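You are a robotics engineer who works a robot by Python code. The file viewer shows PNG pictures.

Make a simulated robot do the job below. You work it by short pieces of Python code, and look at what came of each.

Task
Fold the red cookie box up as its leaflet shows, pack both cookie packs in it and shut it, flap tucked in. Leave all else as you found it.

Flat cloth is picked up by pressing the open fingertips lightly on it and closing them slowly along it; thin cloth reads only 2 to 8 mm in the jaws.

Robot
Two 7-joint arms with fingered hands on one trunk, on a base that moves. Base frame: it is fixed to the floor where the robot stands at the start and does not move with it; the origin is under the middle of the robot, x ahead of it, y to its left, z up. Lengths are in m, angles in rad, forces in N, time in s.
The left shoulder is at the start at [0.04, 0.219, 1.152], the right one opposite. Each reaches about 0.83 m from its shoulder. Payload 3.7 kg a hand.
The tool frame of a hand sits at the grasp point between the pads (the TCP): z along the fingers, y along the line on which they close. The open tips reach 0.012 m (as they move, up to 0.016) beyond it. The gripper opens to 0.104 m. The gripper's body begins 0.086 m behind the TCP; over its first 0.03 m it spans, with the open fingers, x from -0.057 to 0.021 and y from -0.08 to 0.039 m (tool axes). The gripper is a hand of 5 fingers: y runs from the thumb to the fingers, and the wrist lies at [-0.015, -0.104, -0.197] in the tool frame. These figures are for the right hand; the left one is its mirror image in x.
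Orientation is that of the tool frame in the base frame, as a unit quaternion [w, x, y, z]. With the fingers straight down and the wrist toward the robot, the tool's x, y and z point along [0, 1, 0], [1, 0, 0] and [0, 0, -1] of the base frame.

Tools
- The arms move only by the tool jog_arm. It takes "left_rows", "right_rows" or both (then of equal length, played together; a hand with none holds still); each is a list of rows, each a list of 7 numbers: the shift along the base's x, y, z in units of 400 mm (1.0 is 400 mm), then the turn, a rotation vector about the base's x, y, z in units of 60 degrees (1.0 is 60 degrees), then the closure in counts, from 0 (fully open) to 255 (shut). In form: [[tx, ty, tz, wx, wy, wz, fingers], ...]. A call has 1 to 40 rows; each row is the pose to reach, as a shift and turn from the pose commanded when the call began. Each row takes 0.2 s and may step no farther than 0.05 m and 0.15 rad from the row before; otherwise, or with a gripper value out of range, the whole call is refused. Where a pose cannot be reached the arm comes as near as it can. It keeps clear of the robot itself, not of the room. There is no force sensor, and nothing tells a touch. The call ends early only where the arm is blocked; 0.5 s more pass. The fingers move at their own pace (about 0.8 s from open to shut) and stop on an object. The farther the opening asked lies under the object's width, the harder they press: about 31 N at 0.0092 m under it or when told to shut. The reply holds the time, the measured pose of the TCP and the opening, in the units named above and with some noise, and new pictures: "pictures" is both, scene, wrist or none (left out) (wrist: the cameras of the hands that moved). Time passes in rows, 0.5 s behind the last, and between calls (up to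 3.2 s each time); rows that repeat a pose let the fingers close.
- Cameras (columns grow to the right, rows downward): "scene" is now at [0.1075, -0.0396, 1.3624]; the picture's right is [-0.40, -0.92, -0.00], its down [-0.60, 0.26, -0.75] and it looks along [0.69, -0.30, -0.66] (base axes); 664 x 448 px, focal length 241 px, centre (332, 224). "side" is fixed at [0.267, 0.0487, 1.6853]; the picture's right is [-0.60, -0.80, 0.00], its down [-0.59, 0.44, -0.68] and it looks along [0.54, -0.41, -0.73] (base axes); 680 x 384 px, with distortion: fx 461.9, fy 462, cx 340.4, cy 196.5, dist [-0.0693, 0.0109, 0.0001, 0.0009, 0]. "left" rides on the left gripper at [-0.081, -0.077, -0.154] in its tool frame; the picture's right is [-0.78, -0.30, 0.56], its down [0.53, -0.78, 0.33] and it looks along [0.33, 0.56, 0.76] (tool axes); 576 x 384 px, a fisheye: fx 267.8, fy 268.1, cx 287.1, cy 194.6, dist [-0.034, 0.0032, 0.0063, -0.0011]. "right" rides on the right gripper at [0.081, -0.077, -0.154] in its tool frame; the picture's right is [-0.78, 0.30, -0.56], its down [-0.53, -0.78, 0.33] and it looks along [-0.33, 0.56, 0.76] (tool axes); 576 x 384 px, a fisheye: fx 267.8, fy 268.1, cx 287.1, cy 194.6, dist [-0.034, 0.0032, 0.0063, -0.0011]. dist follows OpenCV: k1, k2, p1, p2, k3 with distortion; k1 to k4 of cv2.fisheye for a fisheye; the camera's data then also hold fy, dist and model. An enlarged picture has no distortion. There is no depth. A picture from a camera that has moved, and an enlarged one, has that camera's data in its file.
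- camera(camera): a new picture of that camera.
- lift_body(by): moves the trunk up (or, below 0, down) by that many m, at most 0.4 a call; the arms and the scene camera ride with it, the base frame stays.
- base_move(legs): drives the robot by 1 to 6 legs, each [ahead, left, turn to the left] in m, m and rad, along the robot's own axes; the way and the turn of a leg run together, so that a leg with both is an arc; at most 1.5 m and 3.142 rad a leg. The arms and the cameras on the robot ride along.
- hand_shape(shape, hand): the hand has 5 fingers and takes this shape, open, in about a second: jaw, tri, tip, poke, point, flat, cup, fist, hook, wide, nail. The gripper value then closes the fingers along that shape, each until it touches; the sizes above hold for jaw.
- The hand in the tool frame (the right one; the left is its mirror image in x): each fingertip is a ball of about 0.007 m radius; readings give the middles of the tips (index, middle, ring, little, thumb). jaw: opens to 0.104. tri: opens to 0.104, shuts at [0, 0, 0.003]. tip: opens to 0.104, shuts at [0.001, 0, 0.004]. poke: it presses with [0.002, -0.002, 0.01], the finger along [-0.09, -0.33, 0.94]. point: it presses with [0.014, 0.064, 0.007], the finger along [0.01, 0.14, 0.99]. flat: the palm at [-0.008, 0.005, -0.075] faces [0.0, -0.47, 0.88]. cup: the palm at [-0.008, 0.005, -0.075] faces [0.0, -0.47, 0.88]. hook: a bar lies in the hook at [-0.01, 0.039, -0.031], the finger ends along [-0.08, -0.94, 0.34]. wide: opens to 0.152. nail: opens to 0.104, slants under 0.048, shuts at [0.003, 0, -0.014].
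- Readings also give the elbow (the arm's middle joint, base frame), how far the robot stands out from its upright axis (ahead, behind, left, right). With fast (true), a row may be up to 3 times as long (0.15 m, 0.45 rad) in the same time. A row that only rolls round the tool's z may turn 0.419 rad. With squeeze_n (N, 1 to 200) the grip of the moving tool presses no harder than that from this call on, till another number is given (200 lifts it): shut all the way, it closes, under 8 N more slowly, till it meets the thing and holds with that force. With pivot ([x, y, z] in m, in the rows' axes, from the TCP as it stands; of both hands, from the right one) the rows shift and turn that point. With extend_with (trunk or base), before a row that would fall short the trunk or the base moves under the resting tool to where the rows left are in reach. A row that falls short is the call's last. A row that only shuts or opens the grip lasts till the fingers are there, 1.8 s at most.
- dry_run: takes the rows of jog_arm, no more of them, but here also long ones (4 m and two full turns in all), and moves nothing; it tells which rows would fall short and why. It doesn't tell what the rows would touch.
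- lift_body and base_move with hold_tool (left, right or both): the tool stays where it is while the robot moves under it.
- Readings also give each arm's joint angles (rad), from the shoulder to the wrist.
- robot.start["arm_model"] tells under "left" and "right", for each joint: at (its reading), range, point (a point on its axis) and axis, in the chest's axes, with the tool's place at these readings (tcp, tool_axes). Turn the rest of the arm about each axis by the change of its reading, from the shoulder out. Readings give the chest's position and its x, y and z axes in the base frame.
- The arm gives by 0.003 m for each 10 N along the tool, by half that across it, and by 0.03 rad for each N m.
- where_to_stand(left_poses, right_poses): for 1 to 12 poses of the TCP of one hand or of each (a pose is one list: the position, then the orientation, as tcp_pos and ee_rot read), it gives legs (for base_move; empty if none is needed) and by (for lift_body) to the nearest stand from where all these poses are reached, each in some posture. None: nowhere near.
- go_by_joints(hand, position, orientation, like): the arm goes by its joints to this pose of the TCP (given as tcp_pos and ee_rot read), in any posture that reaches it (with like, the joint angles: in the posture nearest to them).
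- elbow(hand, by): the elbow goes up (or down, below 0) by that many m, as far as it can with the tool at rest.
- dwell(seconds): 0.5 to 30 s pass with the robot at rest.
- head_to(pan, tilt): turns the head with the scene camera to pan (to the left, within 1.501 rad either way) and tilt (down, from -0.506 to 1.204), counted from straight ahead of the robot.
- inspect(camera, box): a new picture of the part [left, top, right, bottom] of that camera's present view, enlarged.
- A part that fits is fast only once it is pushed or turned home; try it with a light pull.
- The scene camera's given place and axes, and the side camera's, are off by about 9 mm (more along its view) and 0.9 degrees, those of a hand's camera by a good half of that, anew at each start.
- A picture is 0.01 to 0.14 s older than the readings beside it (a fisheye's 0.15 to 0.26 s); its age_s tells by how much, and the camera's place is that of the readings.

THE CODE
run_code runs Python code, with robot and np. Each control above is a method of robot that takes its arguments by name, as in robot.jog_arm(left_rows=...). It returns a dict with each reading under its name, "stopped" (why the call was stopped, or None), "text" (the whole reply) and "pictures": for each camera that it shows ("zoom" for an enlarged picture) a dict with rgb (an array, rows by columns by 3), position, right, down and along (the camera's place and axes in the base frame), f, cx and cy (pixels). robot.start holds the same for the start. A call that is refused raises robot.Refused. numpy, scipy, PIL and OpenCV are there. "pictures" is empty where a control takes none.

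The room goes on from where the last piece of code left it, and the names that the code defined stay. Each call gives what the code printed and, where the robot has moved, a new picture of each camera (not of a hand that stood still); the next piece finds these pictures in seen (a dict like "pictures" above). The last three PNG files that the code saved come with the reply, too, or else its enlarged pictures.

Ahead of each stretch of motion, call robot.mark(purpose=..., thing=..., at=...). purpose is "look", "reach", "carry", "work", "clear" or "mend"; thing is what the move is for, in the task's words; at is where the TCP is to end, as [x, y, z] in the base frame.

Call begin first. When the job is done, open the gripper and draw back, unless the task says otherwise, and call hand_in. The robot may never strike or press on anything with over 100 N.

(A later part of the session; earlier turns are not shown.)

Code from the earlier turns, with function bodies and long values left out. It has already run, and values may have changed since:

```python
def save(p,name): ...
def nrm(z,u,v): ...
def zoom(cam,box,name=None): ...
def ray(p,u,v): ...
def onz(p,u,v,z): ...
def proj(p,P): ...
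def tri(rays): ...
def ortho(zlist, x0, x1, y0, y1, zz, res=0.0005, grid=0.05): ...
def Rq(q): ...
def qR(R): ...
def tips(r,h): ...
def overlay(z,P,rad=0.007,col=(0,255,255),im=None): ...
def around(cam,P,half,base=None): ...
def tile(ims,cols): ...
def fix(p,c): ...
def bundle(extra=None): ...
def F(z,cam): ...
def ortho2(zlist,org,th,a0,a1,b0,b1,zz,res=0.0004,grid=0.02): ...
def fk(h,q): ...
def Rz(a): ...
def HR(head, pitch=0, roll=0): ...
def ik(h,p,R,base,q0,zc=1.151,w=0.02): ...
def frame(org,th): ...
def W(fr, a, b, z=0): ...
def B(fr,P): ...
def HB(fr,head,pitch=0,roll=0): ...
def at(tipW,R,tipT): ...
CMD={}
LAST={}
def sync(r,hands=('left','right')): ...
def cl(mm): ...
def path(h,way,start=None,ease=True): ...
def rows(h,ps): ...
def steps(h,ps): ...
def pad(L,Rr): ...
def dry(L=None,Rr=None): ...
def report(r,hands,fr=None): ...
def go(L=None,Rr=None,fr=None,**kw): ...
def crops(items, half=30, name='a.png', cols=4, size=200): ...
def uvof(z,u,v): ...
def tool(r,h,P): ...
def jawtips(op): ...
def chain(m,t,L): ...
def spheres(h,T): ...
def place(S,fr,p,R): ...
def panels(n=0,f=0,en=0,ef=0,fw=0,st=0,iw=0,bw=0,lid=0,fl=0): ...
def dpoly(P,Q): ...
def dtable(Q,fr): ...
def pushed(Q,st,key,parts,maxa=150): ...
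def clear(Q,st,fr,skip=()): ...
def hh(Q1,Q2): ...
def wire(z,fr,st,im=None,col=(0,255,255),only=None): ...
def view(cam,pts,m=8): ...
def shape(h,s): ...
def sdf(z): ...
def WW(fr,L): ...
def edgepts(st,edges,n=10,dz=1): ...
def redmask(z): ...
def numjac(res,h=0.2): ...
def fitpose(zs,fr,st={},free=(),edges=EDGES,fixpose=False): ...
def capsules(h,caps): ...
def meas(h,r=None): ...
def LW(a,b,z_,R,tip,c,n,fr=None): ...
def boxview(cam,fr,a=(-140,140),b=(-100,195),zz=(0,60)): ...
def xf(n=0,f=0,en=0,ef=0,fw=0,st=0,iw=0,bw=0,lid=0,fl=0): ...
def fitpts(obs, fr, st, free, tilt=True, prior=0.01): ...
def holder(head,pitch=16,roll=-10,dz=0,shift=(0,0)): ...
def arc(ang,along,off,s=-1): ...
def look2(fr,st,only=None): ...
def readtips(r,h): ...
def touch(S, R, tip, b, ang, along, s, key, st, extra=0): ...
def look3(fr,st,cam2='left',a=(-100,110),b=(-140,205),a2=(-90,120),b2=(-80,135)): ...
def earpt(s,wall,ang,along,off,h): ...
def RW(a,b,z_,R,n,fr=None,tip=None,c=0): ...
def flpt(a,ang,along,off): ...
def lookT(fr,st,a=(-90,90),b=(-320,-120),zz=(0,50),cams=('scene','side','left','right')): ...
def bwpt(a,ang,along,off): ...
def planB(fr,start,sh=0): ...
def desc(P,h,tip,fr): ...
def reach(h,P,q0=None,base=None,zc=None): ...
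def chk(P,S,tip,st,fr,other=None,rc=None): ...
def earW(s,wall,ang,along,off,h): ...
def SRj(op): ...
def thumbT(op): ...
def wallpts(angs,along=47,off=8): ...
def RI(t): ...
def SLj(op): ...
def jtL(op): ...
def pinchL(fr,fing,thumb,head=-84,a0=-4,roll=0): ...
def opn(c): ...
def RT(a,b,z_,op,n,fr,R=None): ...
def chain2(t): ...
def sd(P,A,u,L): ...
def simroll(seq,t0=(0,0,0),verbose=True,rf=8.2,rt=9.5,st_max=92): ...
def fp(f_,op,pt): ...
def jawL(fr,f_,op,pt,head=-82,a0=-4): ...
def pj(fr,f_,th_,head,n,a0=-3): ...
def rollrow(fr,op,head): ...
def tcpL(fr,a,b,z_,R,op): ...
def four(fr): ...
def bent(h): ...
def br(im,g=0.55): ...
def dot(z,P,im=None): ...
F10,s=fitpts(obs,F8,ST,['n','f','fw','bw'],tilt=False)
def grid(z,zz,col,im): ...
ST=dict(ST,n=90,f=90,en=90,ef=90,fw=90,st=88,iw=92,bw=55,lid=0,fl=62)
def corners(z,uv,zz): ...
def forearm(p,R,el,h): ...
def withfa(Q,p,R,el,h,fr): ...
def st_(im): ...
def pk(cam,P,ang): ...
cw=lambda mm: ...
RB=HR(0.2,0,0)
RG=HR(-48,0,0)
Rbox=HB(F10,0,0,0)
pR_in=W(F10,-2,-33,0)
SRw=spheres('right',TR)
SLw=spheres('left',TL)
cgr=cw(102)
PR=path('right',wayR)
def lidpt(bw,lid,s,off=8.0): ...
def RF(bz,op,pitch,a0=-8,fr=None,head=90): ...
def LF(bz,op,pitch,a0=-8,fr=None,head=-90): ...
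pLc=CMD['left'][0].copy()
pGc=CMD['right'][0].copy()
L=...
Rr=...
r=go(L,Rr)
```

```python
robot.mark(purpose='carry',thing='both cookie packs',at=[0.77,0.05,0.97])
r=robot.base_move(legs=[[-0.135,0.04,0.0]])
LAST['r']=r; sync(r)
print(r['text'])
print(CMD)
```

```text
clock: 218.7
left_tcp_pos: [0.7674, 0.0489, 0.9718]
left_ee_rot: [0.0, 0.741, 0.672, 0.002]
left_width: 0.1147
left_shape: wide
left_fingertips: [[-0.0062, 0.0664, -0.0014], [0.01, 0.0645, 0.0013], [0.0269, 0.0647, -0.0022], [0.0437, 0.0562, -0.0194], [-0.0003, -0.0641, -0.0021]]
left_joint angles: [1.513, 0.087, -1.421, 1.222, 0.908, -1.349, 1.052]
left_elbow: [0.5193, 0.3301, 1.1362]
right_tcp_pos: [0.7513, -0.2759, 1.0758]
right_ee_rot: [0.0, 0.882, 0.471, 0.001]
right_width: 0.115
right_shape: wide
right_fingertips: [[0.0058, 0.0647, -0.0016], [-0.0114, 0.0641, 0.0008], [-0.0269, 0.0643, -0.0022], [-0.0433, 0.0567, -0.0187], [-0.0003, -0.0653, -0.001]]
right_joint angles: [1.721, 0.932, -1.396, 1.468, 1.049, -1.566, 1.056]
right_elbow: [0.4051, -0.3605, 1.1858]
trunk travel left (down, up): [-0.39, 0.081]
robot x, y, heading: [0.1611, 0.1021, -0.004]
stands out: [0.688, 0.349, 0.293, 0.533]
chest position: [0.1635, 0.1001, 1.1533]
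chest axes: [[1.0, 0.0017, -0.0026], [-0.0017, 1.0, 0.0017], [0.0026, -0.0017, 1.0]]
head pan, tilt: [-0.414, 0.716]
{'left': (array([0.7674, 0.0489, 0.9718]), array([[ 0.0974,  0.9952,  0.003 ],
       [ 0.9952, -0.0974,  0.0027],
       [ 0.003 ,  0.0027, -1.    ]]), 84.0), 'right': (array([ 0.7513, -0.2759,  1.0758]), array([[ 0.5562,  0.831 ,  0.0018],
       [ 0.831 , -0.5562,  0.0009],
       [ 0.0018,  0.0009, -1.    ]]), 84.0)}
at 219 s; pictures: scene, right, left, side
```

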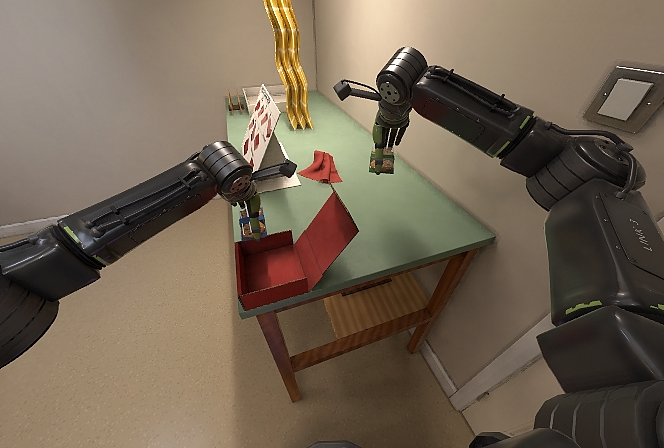

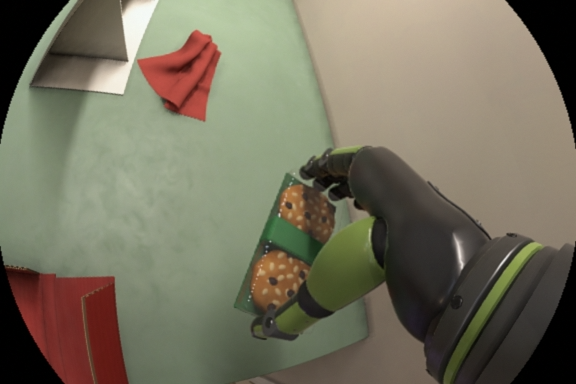

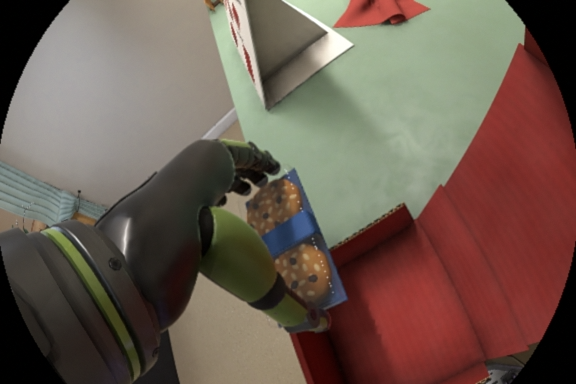

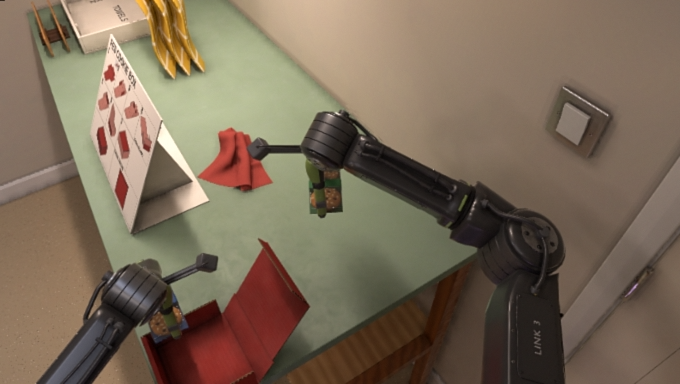

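```python
zs=lookT(F10,ST,a=(-95,95),b=(-100,85),zz=(0,60),cams=('scene','left'))
print(type(zs))
```

```text
<class 'dict'>
at 219 s; pictures: a.png, b.png
```

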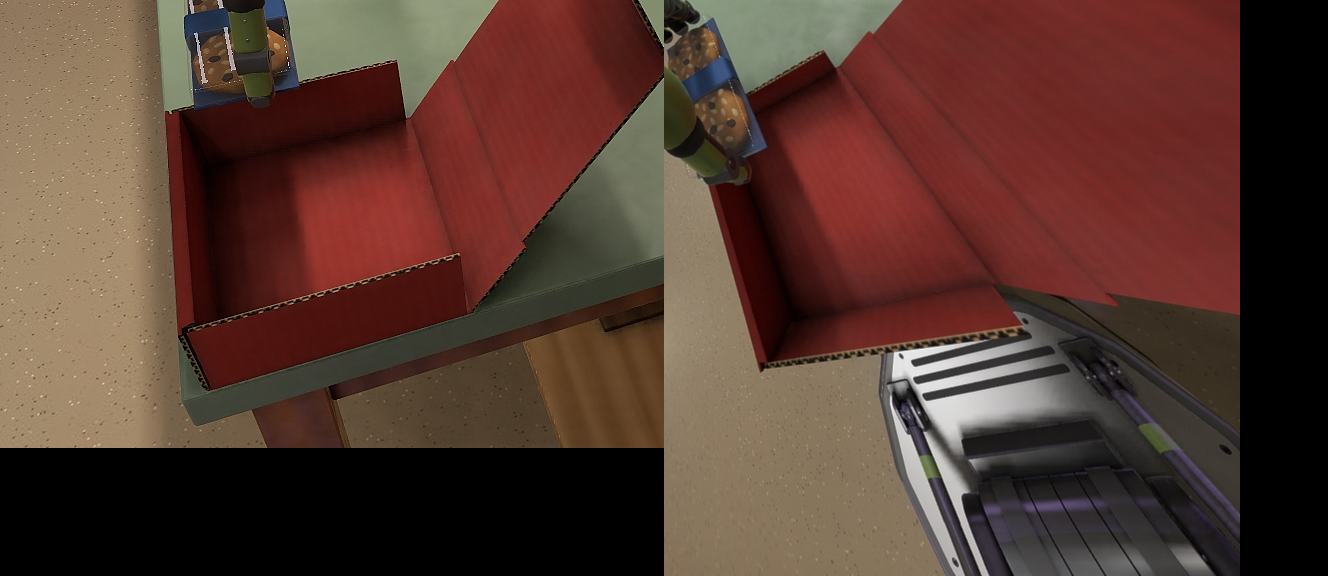

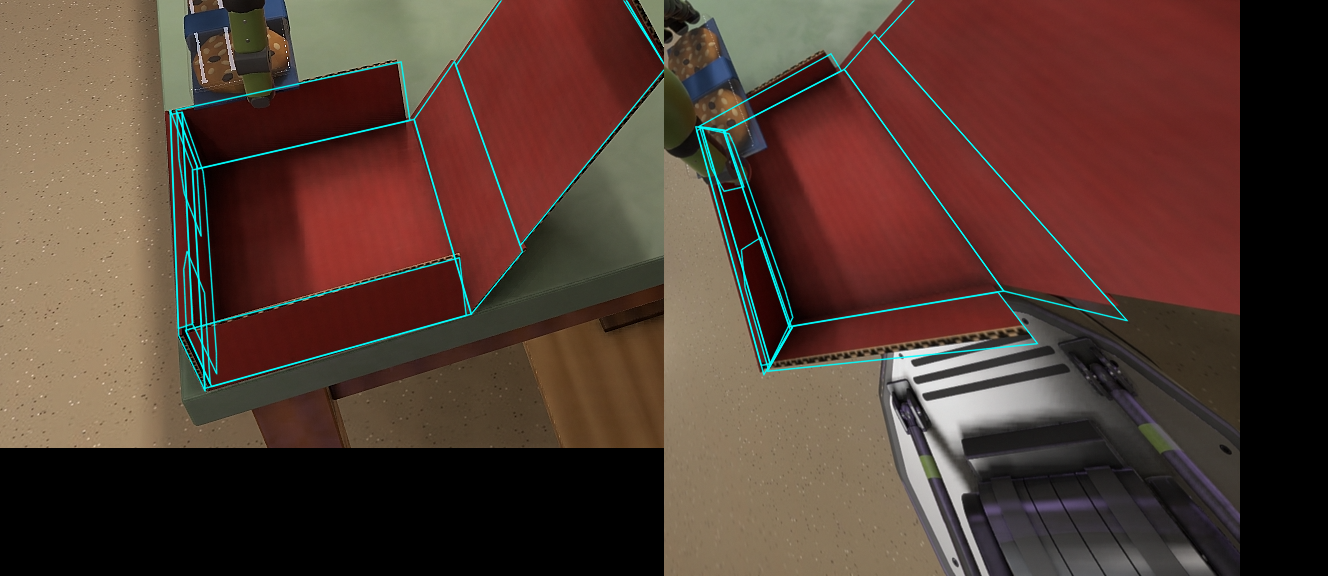

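```python
pA=W(F10,-1.5,10,84)
robot.mark(purpose='carry',thing='blue cookie pack',at=[float(v) for v in W(F10,-2,10,13)])
L=path('left',[(W(F10,25,10.5,103),Rbox,cgr,3),(pA,Rbox,cgr,3)])
r=go(L,None)
print(r['left_fingertips'])
zs=lookT(F10,ST,a=(-95,95),b=(-80,85),zz=(0,100),cams=('scene','side','left'))
```

```text
["left joints allow a turn about the tool's z of: [2.269, -1.571]"]
left tcp [0.6807 0.0555 0.9418] err mm [ 0.4  0.8 -1.8] rot err deg [ 0.2 -0.2  0.1] w 0.114 q [ 1.46  0.21 -1.47  1.65  0.84 -1.5   1.32] elb [0.51 0.37 1.12]
[[-0.0056, 0.0651, -0.0017], [0.01, 0.0645, 0.0013], [0.0272, 0.0635, -0.0019], [0.0437, 0.0562, -0.0194], [-0.0003, -0.0641, -0.0021]]
at 220 s; pictures: scene, left, side, a.png, b.png
```

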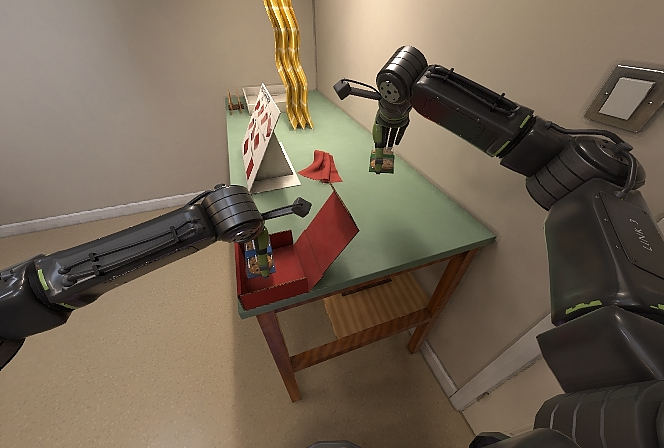

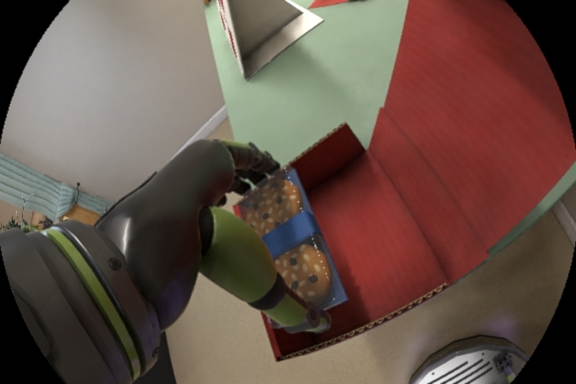

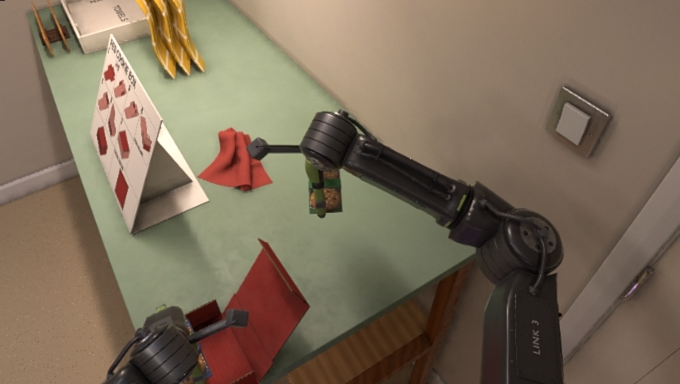

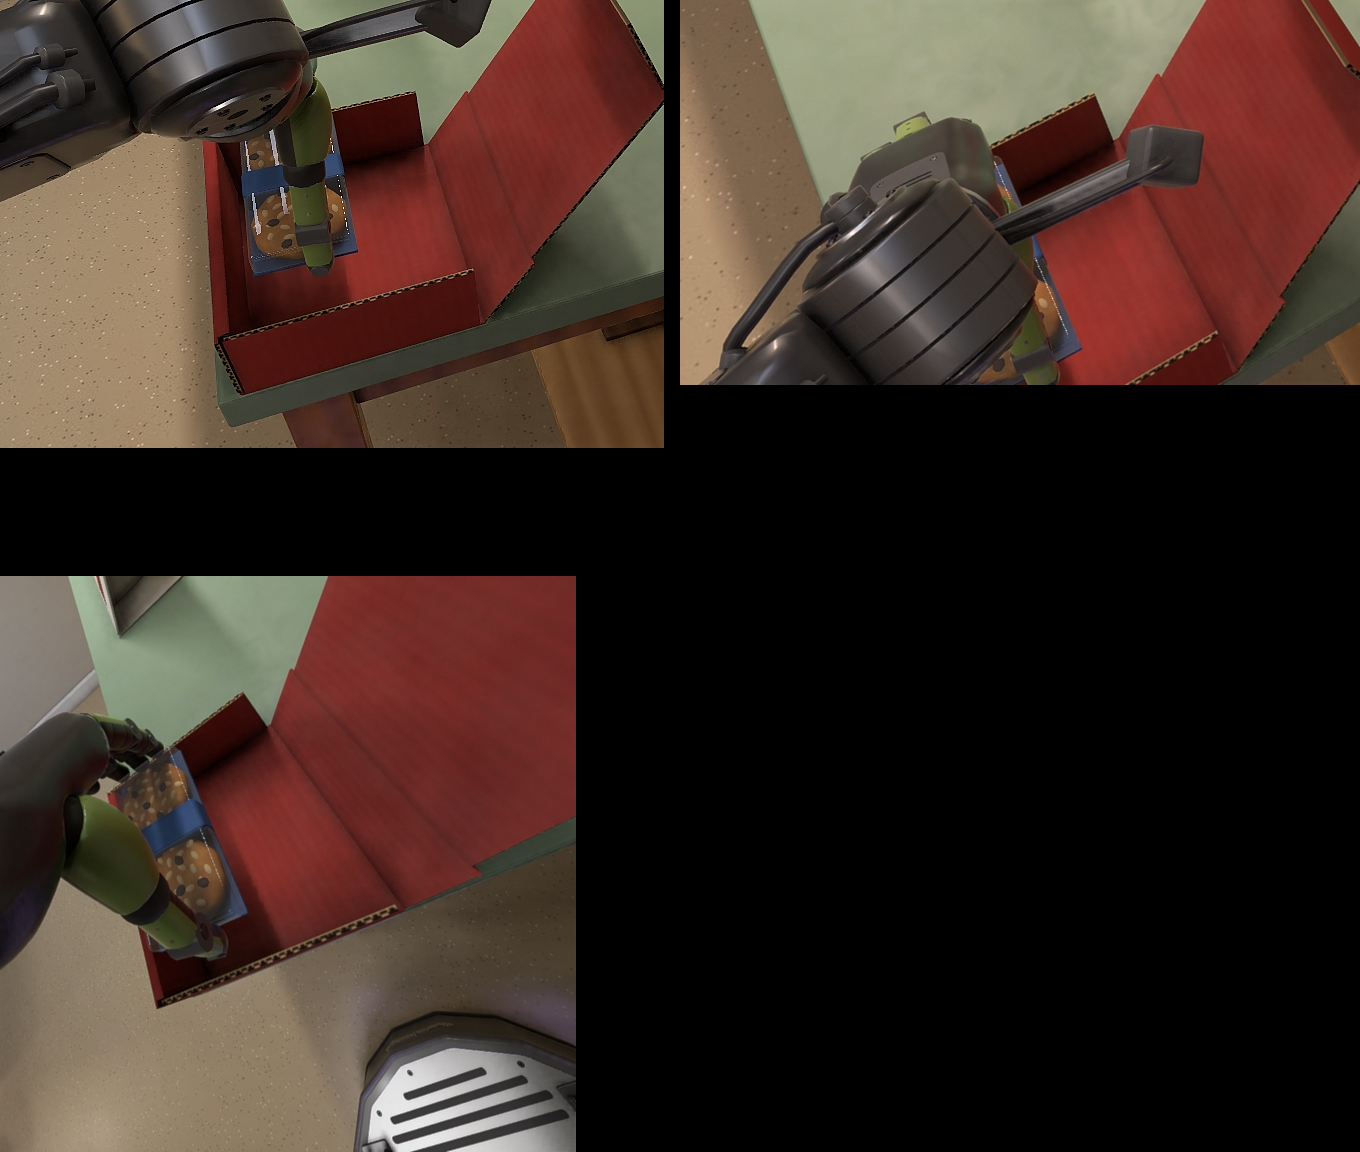

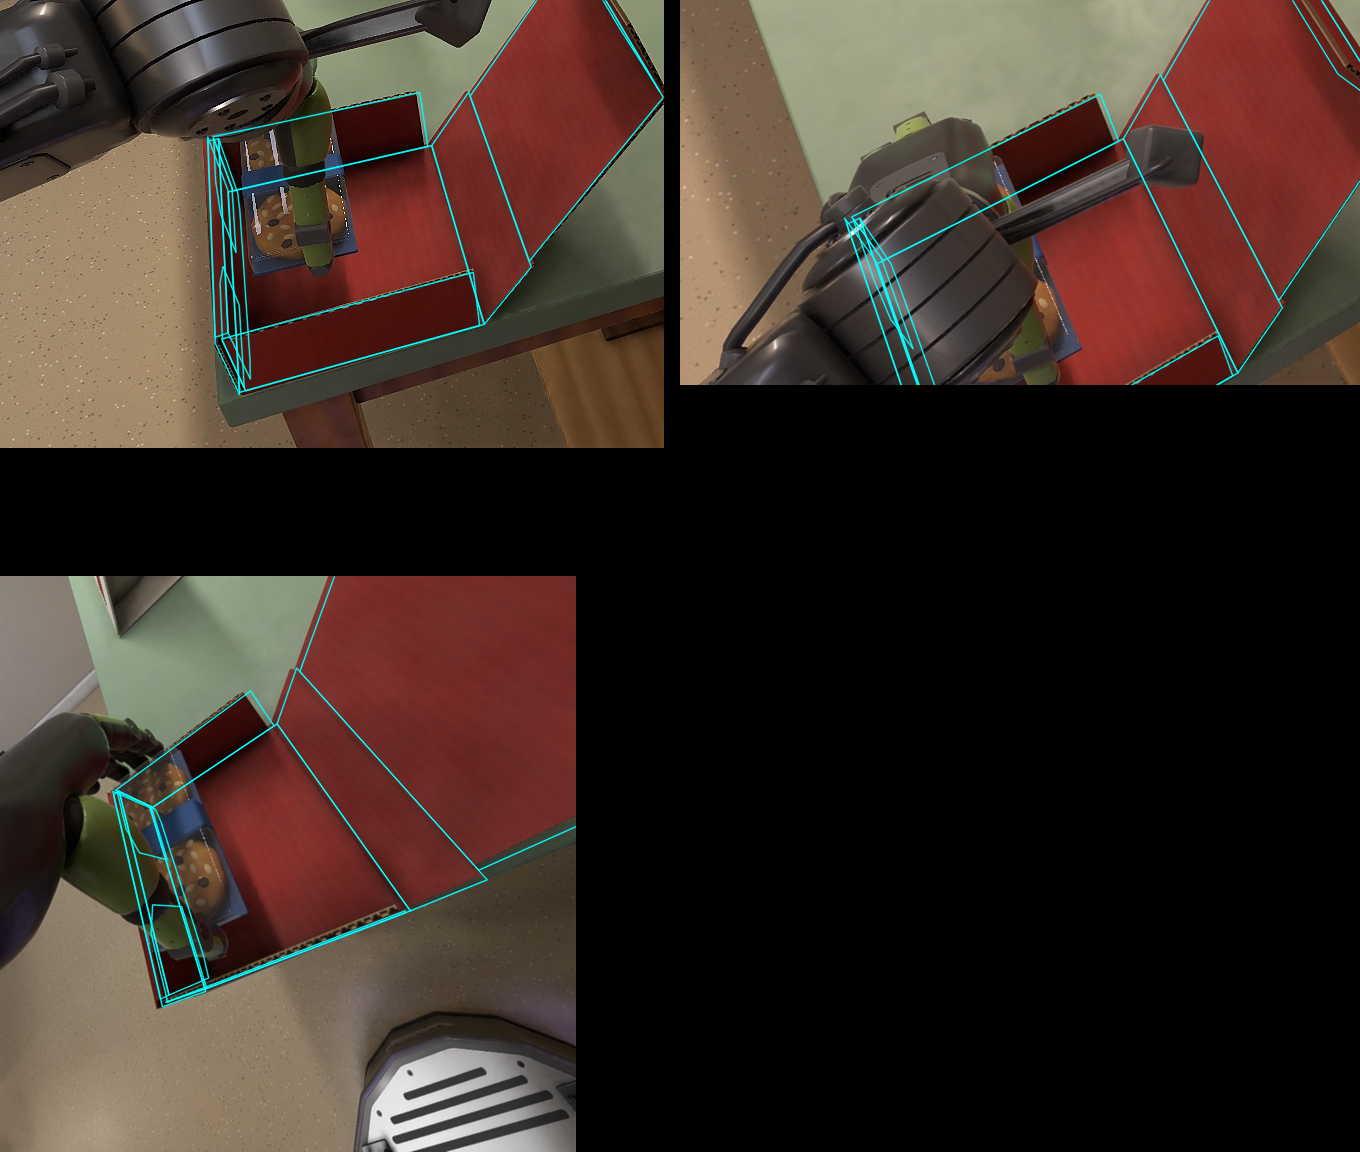

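```python
zl=zs['left']; zsd=zs['side']; zsc=zs['scene']
obsL=[(zl,(396,332),'n',(-137,-72)),(zl,(161,428),'n',(-137,70)),(zl,(244,117),'f',(137,-72)),(zl,(108,219),'fw',(83,128.5)),(zl,(291,93),'bw',(81.5,-131)),(zl,(480,299),'bw',(-81.5,-131))]
obsS=[(zsc,(473,270),'n',(-137,-72)),(zsc,(226,337),'n',(-137,70)),(zsc,(416,92),'f',(137,-72)),(zsc,(467,91),'bw',(81.5,-131)),(zsc,(534,264),'bw',(-81.5,-131))]
obsD=[(zsd,(1217-680,333),'n',(-137,-72)),(zsd,(1095-680,95),'f',(137,-72)),(zsd,(1158-680,73),'bw',(81.5,-131)),(zsd,(1285-680,302),'bw',(-81.5,-131))]
for o in (obsL,obsS,obsD,obsL+obsS+obsD):
    fr,st=fitpts(o,F10,ST,['bw'],tilt=False)
    print(np.round(B(F10,W(fr,0,0,0)),1),np.degrees(fr['th']).round(2),st['bw'])
print(B(F10,np.array(r['left_tcp_pos'])))
```

```text
shift [0.7 3.9 0. ] rot [-0.   0.   0.9] yaw -4.7 table frame [ 83.5 -83.5] {'bw': 52.4} res [0.2 0.7 0.7 0.8 0.5 0. ]
[0.7 3.9 0. ] -4.72 52.39985306875713
shift [ 0.3  0.4 -0. ] rot [0. 0. 1.] yaw -4.7 table frame [ 83. -87.] {'bw': 53.1} res [0.6 1.8 0.6 0.2 0.2]
[0.3 0.4 0. ] -4.66 53.09343907396473
shift [-0.1  1.2 -0. ] rot [-0.   0.   1.1] yaw -4.5 table frame [ 82.7 -86.2] {'bw': 52.1} res [0.3 0.5 0.3 0.3]
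[-0.1  1.2  0. ] -4.53 52.147681228263345
shift [0.4 1.7 0. ] rot [0.  0.  1.1] yaw -4.6 table frame [ 83.1 -85.7] {'bw': 52.1} res [2.3 2.6 1.3 2.2 2.  2.5 0.7 2.9 1.2 0.7 0.6 0.6 1.  0.6 0.8]
[0.4 1.7 0. ] -4.56 52.14402776721989
[-1.2263 10.7933 82.1909]
at 220 s; pictures: none, as the robot has not moved
```

```python
F11=fr; ST['bw']=52.3
Rbox=HB(F11,0,0,0)
pA=W(F11,-2.8,9.5,14.5)
robot.mark(purpose='carry',thing='blue cookie pack',at=[float(v) for v in pA])
L=path('left',[(W(F11,-2.8,9.3,62),Rbox,cgr,2),(pA,Rbox,cgr,4)])
r=go(L,None)
print(r['left_fingertips'],B(F11,np.array(r['left_tcp_pos'])))
zs=lookT(F11,ST,a=(-95,95),b=(-80,85),zz=(0,60),cams=('scene','left'))
```

```text
["left joints allow a turn about the tool's z of: [2.269, -1.571]"]
left tcp [0.68   0.0577 0.8736] err mm [ 0.6  1.7 -0.5] rot err deg [ 0.3 -0.  -0.2] w 0.1135 q [ 1.33  0.21 -1.53  1.61  0.7  -1.42  1.37] elb [0.51 0.37 1.08]
[[-0.0056, 0.0651, -0.0017], [0.0104, 0.0643, 0.0018], [0.0281, 0.0637, -0.0021], [0.0437, 0.0562, -0.0194], [-0.0003, -0.0649, -0.0008]] [-2.3268 11.2332 13.9909]
at 222 s; pictures: scene, left, side, a.png, b.png
```

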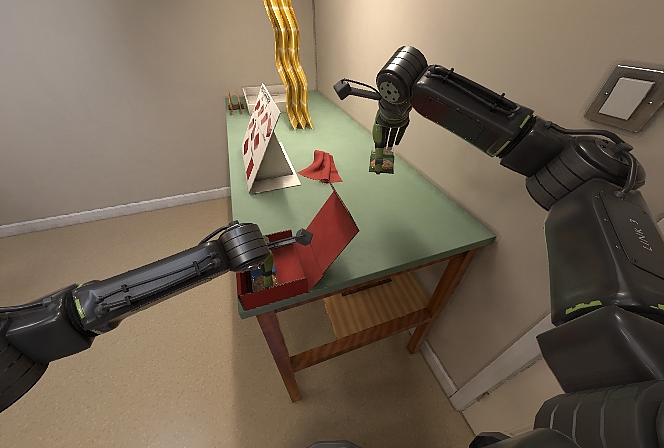

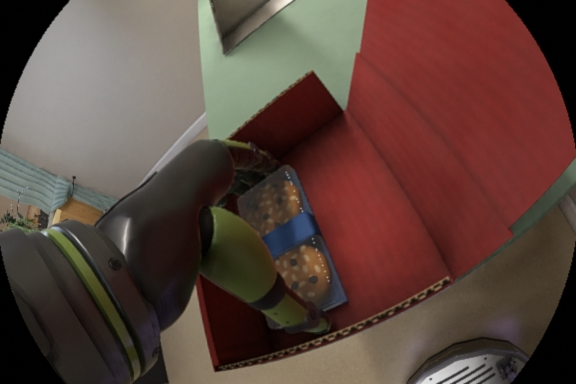

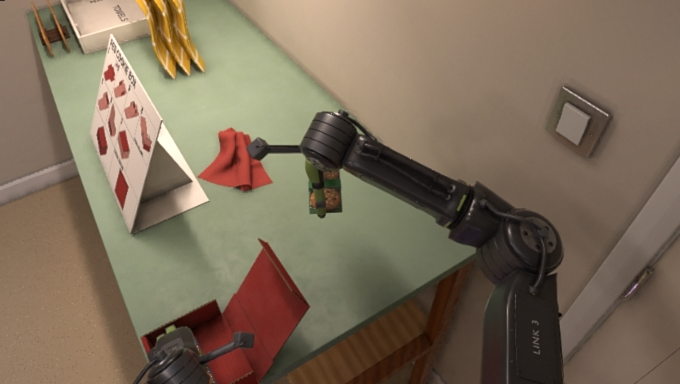

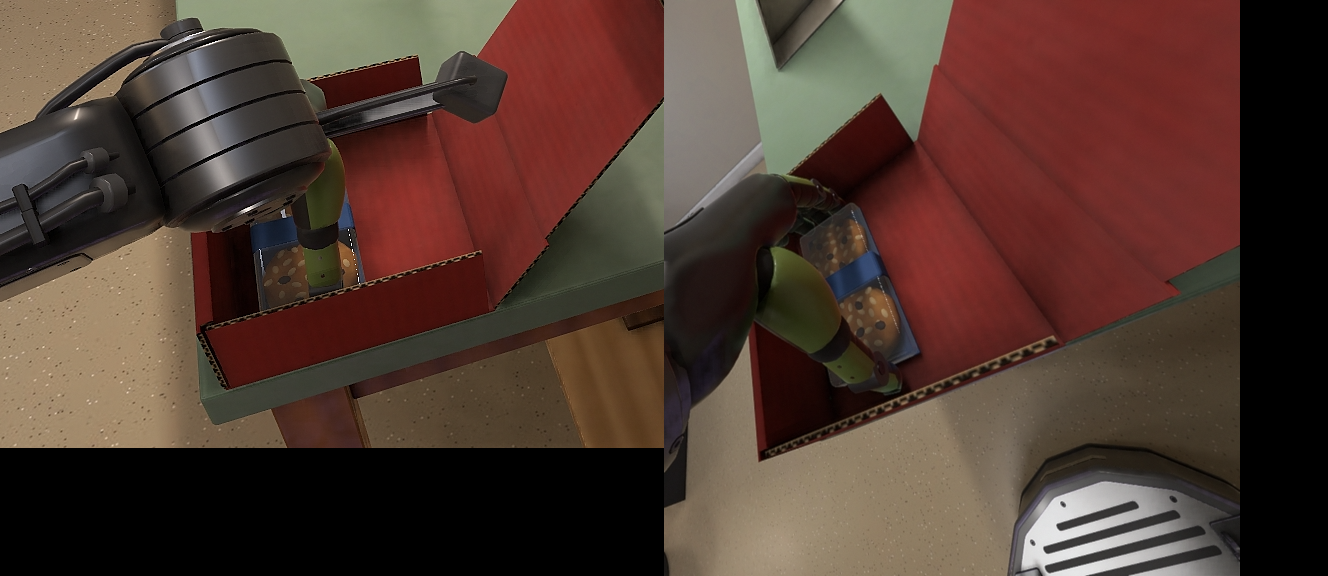

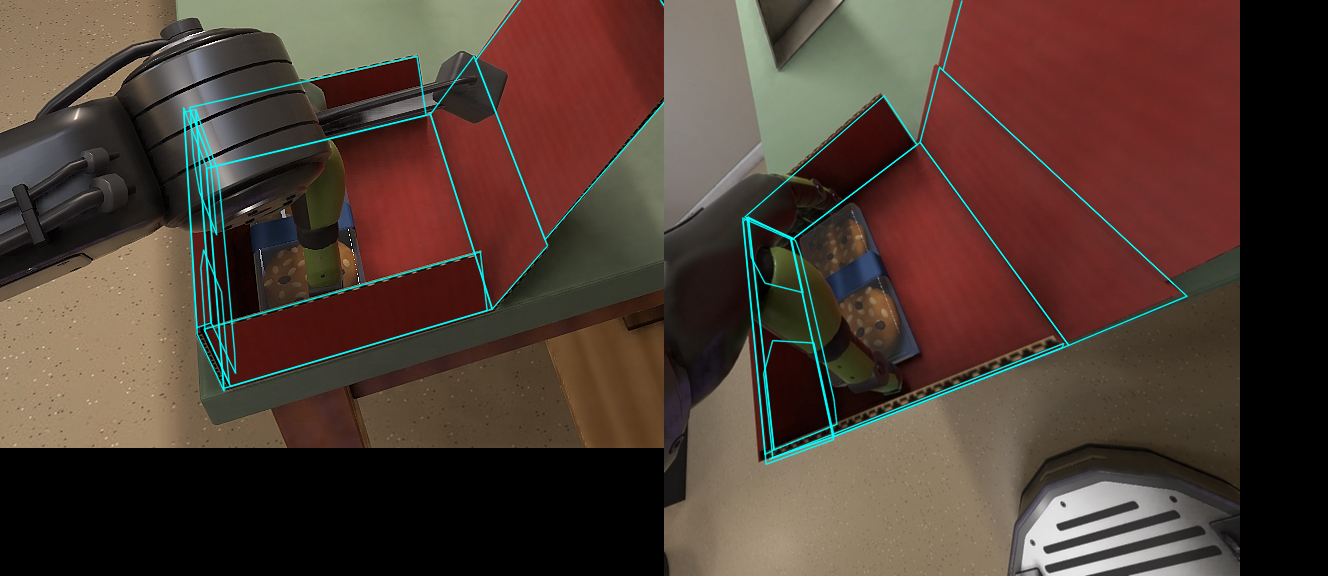

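```python
def LF(bz,op,pitch,a0=0,fr=None,head=-90):
    # middle fingertip at (a0,b,z)
    fr=fr or F11
    R=HB(fr,head,pitch,0); T=jawtips(op)
    tip=np.array(T[1])/1000.*[-1,1,1]
    return W(fr,a0,bz[0],bz[1])-R@tip,R
stF=dict(ST,bw=90,lid=69,fl=108)
for head in (-90,-85,-75):
  for pitch in (50,60,70):
    for op in (8,30):
        p,R=LF((84,34),op,pitch,head=head); Q=place(SLj(op),F11,p,R)
        p2,R2=LF((61.5,78),op,pitch,head=head); Q2=place(SLj(op),F11,p2,R2)
        o=reach('left',[(p,R,0),(p2,R2,0)],q0=np.array([1.17,0.5,-1.8,0.9,0.25,1.3,1.0]))
        print(head,pitch,op,clear(Q,ST,F11),clear(Q2,stF,F11),[ (round(x[0],1),x[1].round(2).tolist()) for x in o][0])
```

```text
-90 50 8 {'en': (7, 0), 'ef': (7, 2), 'fw': (0, 1), 'st': (1, 1), 'iw': (7, 1), 'table': (15, 4)} {'en': (12, 4), 'fw': (-2, 4), 'st': (-2, 4), 'iw': (3, 4), 'lid': (0, 2), 'fl': (-3, 1)} (np.float64(0.0), [1.3, 0.53, -1.86, 1.0, 0.18, 1.17, 1.07])
-90 50 30 {'en': (7, 0), 'ef': (8, 2), 'fw': (1, 1), 'st': (1, 1), 'iw': (8, 1)} {'fw': (9, 4), 'st': (12, 4), 'iw': (14, 1), 'lid': (2, 1), 'fl': (-3, 1)} (np.float64(0.0), [1.28, 0.52, -1.86, 0.96, 0.18, 1.2, 1.06])
-90 60 8 {'en': (7, 0), 'ef': (9, 2), 'fw': (3, 1), 'st': (4, 1), 'iw': (9, 1), 'table': (11, 4)} {'en': (9, 4), 'fw': (-6, 4), 'st': (-6, 4), 'iw': (-1, 4), 'lid': (4, 2), 'fl': (-2, 1)} (np.float64(0.0), [1.18, 0.47, -1.78, 0.85, 0.26, 1.34, 1.0])
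-90 60 30 {'en': (7, 0), 'ef': (10, 2), 'fw': (3, 1), 'st': (4, 1), 'iw': (9, 1), 'table': (14, 4)} {'en': (10, 4), 'fw': (3, 4), 'st': (11, 4), 'iw': (10, 4), 'lid': (5, 1), 'fl': (-2, 1)} (np.float64(0.0), [1.16, 0.46, -1.78, 0.8, 0.26, 1.37, 1.0])
-90 70 8 {'base': (14, 4), 'en': (7, 0), 'ef': (10, 2), 'fw': (3, 1), 'st': (7, 1), 'iw': (9, 1), 'table': (7, 4)} {'en': (7, 4), 'fw': (-7, 4), 'st': (-8, 4), 'iw': (-4, 4), 'lid': (8, 2), 'fl': (-2, 1)} (np.float64(0.0), [1.08, 0.37, -1.71, 0.64, 0.34, 1.53, 0.98])
-90 70 30 {'en': (7, 0), 'ef': (10, 2), 'fw': (3, 1), 'st': (8, 1), 'iw': (9, 1), 'table': (7, 4)} {'en': (4, 4), 'fw': (-4, 4), 'st': (11, 4), 'iw': (3, 4), 'lid': (8, 1), 'fl': (-2, 1)} (np.float64(0.0), [1.06, 0.34, -1.71, 0.56, 0.34, 1.58, 0.98])
-85 50 8 {'en': (6, 0), 'ef': (9, 2), 'fw': (0, 1), 'st': (1, 1), 'iw': (7, 1), 'table': (14, 4)} {'en': (11, 4), 'fw': (-3, 4), 'st': (-3, 4), 'iw': (2, 4), 'lid': (1, 1), 'fl': (-3, 1)} (np.float64(0.0), [1.29, 0.6, -1.84, 1.13, 0.21, 1.03, 1.04])
-85 50 30 {'en': (6, 0), 'ef': (9, 2), 'fw': (1, 1), 'st': (1, 1), 'iw': (8, 1)} {'en': (13, 4), 'fw': (8, 4), 'st': (11, 4), 'iw': (14, 1), 'lid': (2, 1), 'fl': (-3, 0)} (np.float64(0.0), [1.27, 0.6, -1.84, 1.1, 0.2, 1.06, 1.02])
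-85 60 8 {'en': (6, 0), 'ef': (11, 2), 'fw': (2, 0), 'st': (4, 1), 'iw': (9, 0), 'table': (10, 4)} {'en': (9, 4), 'fw': (-6, 4), 'st': (-6, 4), 'iw': (-2, 4), 'lid': (4, 1), 'fl': (-3, 0)} (np.float64(0.0), [1.17, 0.55, -1.76, 1.0, 0.29, 1.19, 0.95])
-85 60 30 {'en': (6, 0), 'ef': (11, 2), 'fw': (2, 0), 'st': (4, 1), 'iw': (9, 0), 'table': (13, 4)} {'en': (8, 4), 'fw': (2, 4), 'st': (10, 4), 'iw': (9, 4), 'lid': (5, 1), 'fl': (-3, 0)} (np.float64(0.0), [1.15, 0.54, -1.76, 0.96, 0.29, 1.22, 0.94])
-85 70 8 {'base': (13, 4), 'en': (6, 0), 'ef': (12, 2), 'fw': (2, 0), 'st': (7, 1), 'iw': (9, 0), 'table': (7, 4)} {'en': (6, 4), 'fw': (-8, 4), 'st': (-8, 4), 'iw': (-5, 4), 'lid': (8, 1), 'fl': (-3, 0)} (np.float64(0.0), [1.07, 0.46, -1.69, 0.83, 0.37, 1.37, 0.9])
-85 70 30 {'en': (6, 0), 'ef': (12, 2), 'fw': (2, 0), 'st': (8, 1), 'iw': (9, 0), 'table': (6, 4)} {'en': (3, 4), 'fw': (-5, 4), 'st': (11, 4), 'iw': (2, 4), 'lid': (8, 1), 'fl': (-3, 0)} (np.float64(0.0), [1.05, 0.44, -1.69, 0.77, 0.37, 1.41, 0.9])
-75 50 8 {'en': (3, 0), 'ef': (11, 2), 'fw': (-1, 0), 'st': (1, 1), 'iw': (6, 0), 'table': (13, 4)} {'en': (10, 4), 'fw': (-3, 4), 'st': (-3, 4), 'iw': (0, 4), 'lid': (1, 1), 'fl': (-6, 0)} (np.float64(0.0), [1.24, 0.71, -1.78, 1.35, 0.28, 0.76, 0.94])
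-75 50 30 {'en': (3, 0), 'ef': (12, 2), 'fw': (-1, 0), 'st': (1, 1), 'iw': (6, 0)} {'en': (9, 4), 'fw': (5, 4), 'st': (9, 4), 'iw': (12, 4), 'lid': (2, 1), 'fl': (-6, 0)} (np.float64(0.0), [1.23, 0.71, -1.78, 1.34, 0.28, 0.78, 0.93])
-75 60 8 {'en': (3, 0), 'ef': (14, 2), 'fw': (-1, 0), 'st': (4, 1), 'iw': (6, 0), 'table': (9, 4)} {'en': (7, 4), 'fw': (-6, 4), 'st': (-6, 4), 'iw': (-4, 4), 'lid': (4, 1), 'fl': (-6, 0)} (np.float64(0.0), [1.12, 0.67, -1.69, 1.24, 0.37, 0.93, 0.82])
-75 60 30 {'en': (3, 0), 'ef': (14, 2), 'fw': (-1, 0), 'st': (4, 1), 'iw': (6, 0), 'table': (11, 4)} {'en': (4, 4), 'fw': (-1, 4), 'st': (9, 4), 'iw': (6, 4), 'lid': (5, 1), 'fl': (-6, 0)} (np.float64(0.0), [1.1, 0.66, -1.69, 1.22, 0.37, 0.95, 0.81])
-75 70 8 {'base': (12, 4), 'en': (3, 0), 'ef': (14, 2), 'fw': (-1, 0), 'st': (7, 1), 'iw': (6, 0), 'table': (6, 4)} {'en': (4, 4), 'fw': (-8, 4), 'st': (-9, 4), 'iw': (-8, 4), 'lid': (7, 1), 'fl': (-6, 0)} (np.float64(0.0), [1.01, 0.59, -1.63, 1.1, 0.44, 1.12, 0.75])
-75 70 30 {'en': (3, 0), 'ef': (15, 2), 'fw': (-1, 0), 'st': (8, 1), 'iw': (6, 0), 'table': (4, 4)} {'en': (-1, 4), 'fw': (-7, 4), 'st': (11, 4), 'iw': (0, 4), 'lid': (8, 1), 'fl': (-6, 0)} (np.float64(0.0), [1.0, 0.58, -1.63, 1.06, 0.44, 1.15, 0.74])
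at 222 s; pictures: none, as the robot has not moved
```

```python
pA=CMD['left'][0].copy()
co=cw(121)
L0=[(pA+[0,0,-0.0008],Rbox,co),(pA+[0,0,-0.0008],Rbox,co),(pA+[0,0,0.0],Rbox,co)]
pw,Rw=LF((112,42),40,55,a0=0)
wayL=[(W(F11,-2.8,9.5,40),Rbox,co,2),(W(F11,-2.8,11,88),HB(F11,-3,0,0),co,2),(W(F11,-5,65,112),HB(F11,-32,15,0),cw(85),5),(W(F11,-8,122,80),HB(F11,-66,38,0),cw(50),6),(pw,Rw,cw(40),5)]
L=L0+path('left',wayL,start=L0[-1])
pR0=CMD['right'][0].copy(); R0r=CMD['right'][1]
hold=[(pR0,R0r,cgr)]*5
wayR=[(W(F11,60,-255,240),HB(F11,-22),cgr,3),(W(F11,25,-150,250),HB(F11,-10),cgr,4),(W(F11,0,-55,205),HB(F11,-2),cgr,4),(W(F11,-2.8,-35,135),Rbox,cgr,3),(W(F11,-2.8,-33,84),Rbox,cgr,4)]
Rr=hold+path('right',wayR)
print(len(L),len(Rr),steps('left',L),steps('right',Rr),B(F11,pR0))
def packS(cx):
    P=[(cx+x,y,z,4,7) for x in (-25,0,25) for y in np.linspace(-55,55,9) for z in (-2,4)]
    return np.array(P,float)
SRk=np.vstack([SRw,packS(-9.5)])
oR=reach('right',Rr); oL=reach('left',L)
for i,((p,R,c),(p2,R2,c2)) in enumerate(zip(L,Rr)):
    op=152*(1-c/255)
    SL_=SLw if op>104 else SLj(op)
    Q1=withfa(place(SL_,F11,p,R),p,R,oL[i][2],'left',F11); Q2=withfa(place(SRk,F11,p2,R2),p2,R2,oR[i][2],'right',F11)
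    print(i,B(F11,p).round(0),clear(Q1,ST,F11),'|',B(F11,p2).round(0),clear(Q2,ST,F11),hh(Q1,Q2),round(oL[i][0],1),round(oR[i][0],1))
d=dry(L,Rr)
```

```text
23 23 (np.float64(0.025956437583214746), 0.13920621357695687) (np.float64(0.03085208098973515), 0.05600404778705336) [  95.2879 -315.6369  216.1909]
0 [-3. 10. 14.] {'base': (3, 1), 'n': (4, 4), 'f': (5, 1), 'ef': (8, 3), 'fw': (11, 3), 'st': (4, 3), 'iw': (4, 3), 'table': (5, 1)} | [  95. -316.  216.] {} (208, 7, 4) 0.0 0.0
1 [-3. 10. 14.] {'base': (3, 1), 'n': (4, 4), 'f': (5, 1), 'ef': (8, 3), 'fw': (11, 3), 'st': (4, 3), 'iw': (4, 3), 'table': (5, 1)} | [  95. -316.  216.] {} (208, 7, 4) 0.0 0.0
2 [-3. 10. 14.] {'base': (4, 1), 'n': (4, 4), 'f': (5, 1), 'ef': (8, 3), 'fw': (11, 3), 'st': (4, 3), 'iw': (4, 3), 'table': (6, 1)} | [  95. -316.  216.] {} (208, 7, 4) 0.0 0.0
3 [-3. 10. 23.] {'base': (12, 1), 'n': (4, 4), 'f': (5, 1), 'ef': (8, 3), 'fw': (12, 3), 'st': (5, 3), 'iw': (5, 3), 'table': (14, 1)} | [  95. -316.  216.] {} (207, 7, 4) 0.0 0.0
4 [-3. 10. 40.] {'n': (4, 4), 'f': (5, 1), 'ef': (10, 3), 'fw': (13, 3), 'st': (6, 3), 'iw': (6, 3)} | [  95. -316.  216.] {} (199, 7, 7) 0.0 0.0
5 [-3. 10. 66.] {'n': (8, 4), 'f': (14, 1)} | [  88. -305.  221.] {} (177, 7, 7) 0.0 0.0
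6 [-3. 11. 88.] {} | [  74. -281.  232.] {} (151, 7, 7) 0.0 0.0
7 [-3. 16. 96.] {} | [  60. -255.  240.] {} (139, 7, 7) 0.0 0.0
8 [ -3.  26. 103.] {} | [  50. -230.  244.] {} (140, 7, 7) 0.0 0.0
9 [ -4.  39. 108.] {} | [  41. -204.  247.] {} (147, 7, 7) 0.0 0.0
10 [ -4.  53. 111.] {} | [  33. -176.  249.] {} (156, 7, 7) 0.0 0.0
11 [ -5.  65. 112.] {} | [  25. -150.  250.] {} (165, 7, 7) 0.0 0.0
12 [ -6.  76. 111.] {} | [  17. -123.  246.] {} (162, 5, 7) 0.0 0.0
13 [ -6.  87. 107.] {} | [ 10. -95. 235.] {} (146, 0, 7) 0.0 0.0
14 [ -7.  99. 102.] {} | [  3. -71. 221.] {} (132, 0, 7) 0.0 0.0
15 [ -7. 109.  95.] {} | [  0. -55. 205.] {} (126, 0, 7) 0.0 0.0
16 [ -8. 117.  87.] {} | [ -1. -46. 184.] {} (122, 0, 7) 0.0 0.0
17 [ -8. 122.  80.] {} | [ -2. -38. 157.] {} (115, 0, 7) 0.0 0.0
18 [ -8. 125.  69.] {} | [ -3. -35. 135.] {} (112, 1, 7) 0.0 0.0
19 [ -9. 127.  54.] {} | [ -3. -34. 118.] {} (115, 1, 7) 0.0 0.0
20 [-10. 129.  39.] {} | [ -3. -34. 101.] {} (117, 1, 7) 0.0 0.0
21 [-11. 130.  27.] {} | [ -3. -33.  89.] {} (120, 1, 7) 0.0 0.0
22 [-11. 131.  22.] {} | [ -3. -33.  84.] {} (120, 1, 7) 0.0 0.0
left rows 23 max step [0.026 0.139]
right rows 23 max step [0.031 0.056]
every row is in reach
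left fingertips at the last pose, as now bent (base frame): [[0.673, 0.142, 0.935], [0.689, 0.139, 0.932], [0.707, 0.141, 0.935], [0.724, 0.158, 0.938], [0.685, 0.216, 0.828]]
right fingertips at the last pose, as now bent (base frame): [[0.741, 0.013, 0.944], [0.738, -0.003, 0.944], [0.736, -0.019, 0.945], [0.729, -0.035, 0.963], [0.61, 0.018, 0.946]]
at 222 s; pictures: scene, side
```

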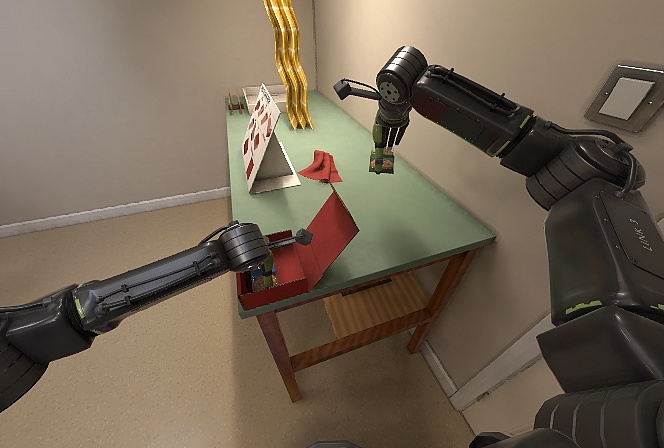

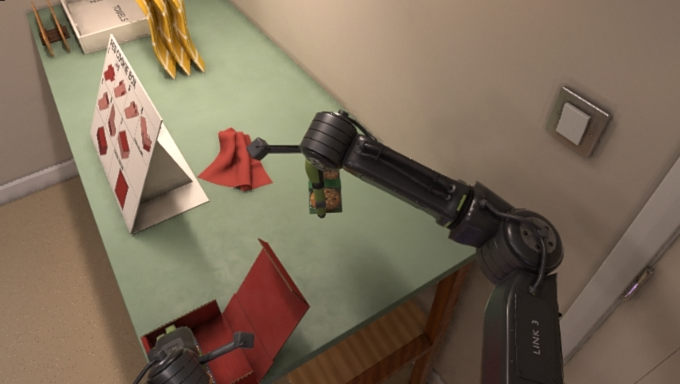

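```python
robot.mark(purpose='clear',thing='blue cookie pack',at=[float(v) for v in W(F11,-2.8,11,85)])
L=L0+path('left',[(W(F11,-2.8,9.5,45),Rbox,co,2),(W(F11,-2.8,11,85),Rbox,co,2)],start=L0[-1])
r=go(L,None)
print(r['left_fingertips'],B(F11,np.array(r['left_tcp_pos'])))
zs=lookT(F11,ST,a=(-95,95),b=(-80,85),zz=(0,60),cams=('scene','left'))
```

```text
["left joints allow a turn about the tool's z of: [2.443, -1.745]"]
left tcp [0.6808 0.0587 0.9431] err mm [ 1.3  1.2 -1.5] rot err deg [ 0.4  0.2 -0.2] w 0.1226 q [ 1.46  0.21 -1.46  1.66  0.83 -1.51  1.33] elb [0.51 0.37 1.12]
[[-0.0057, 0.0683, -0.0025], [0.0106, 0.0681, -0.0012], [0.0282, 0.0685, -0.0054], [0.0433, 0.0636, -0.0243], [0.0007, -0.0674, -0.0024]] [-1.6089 12.2936 83.4909]
at 225 s; pictures: scene, left, side, a.png, b.png
```

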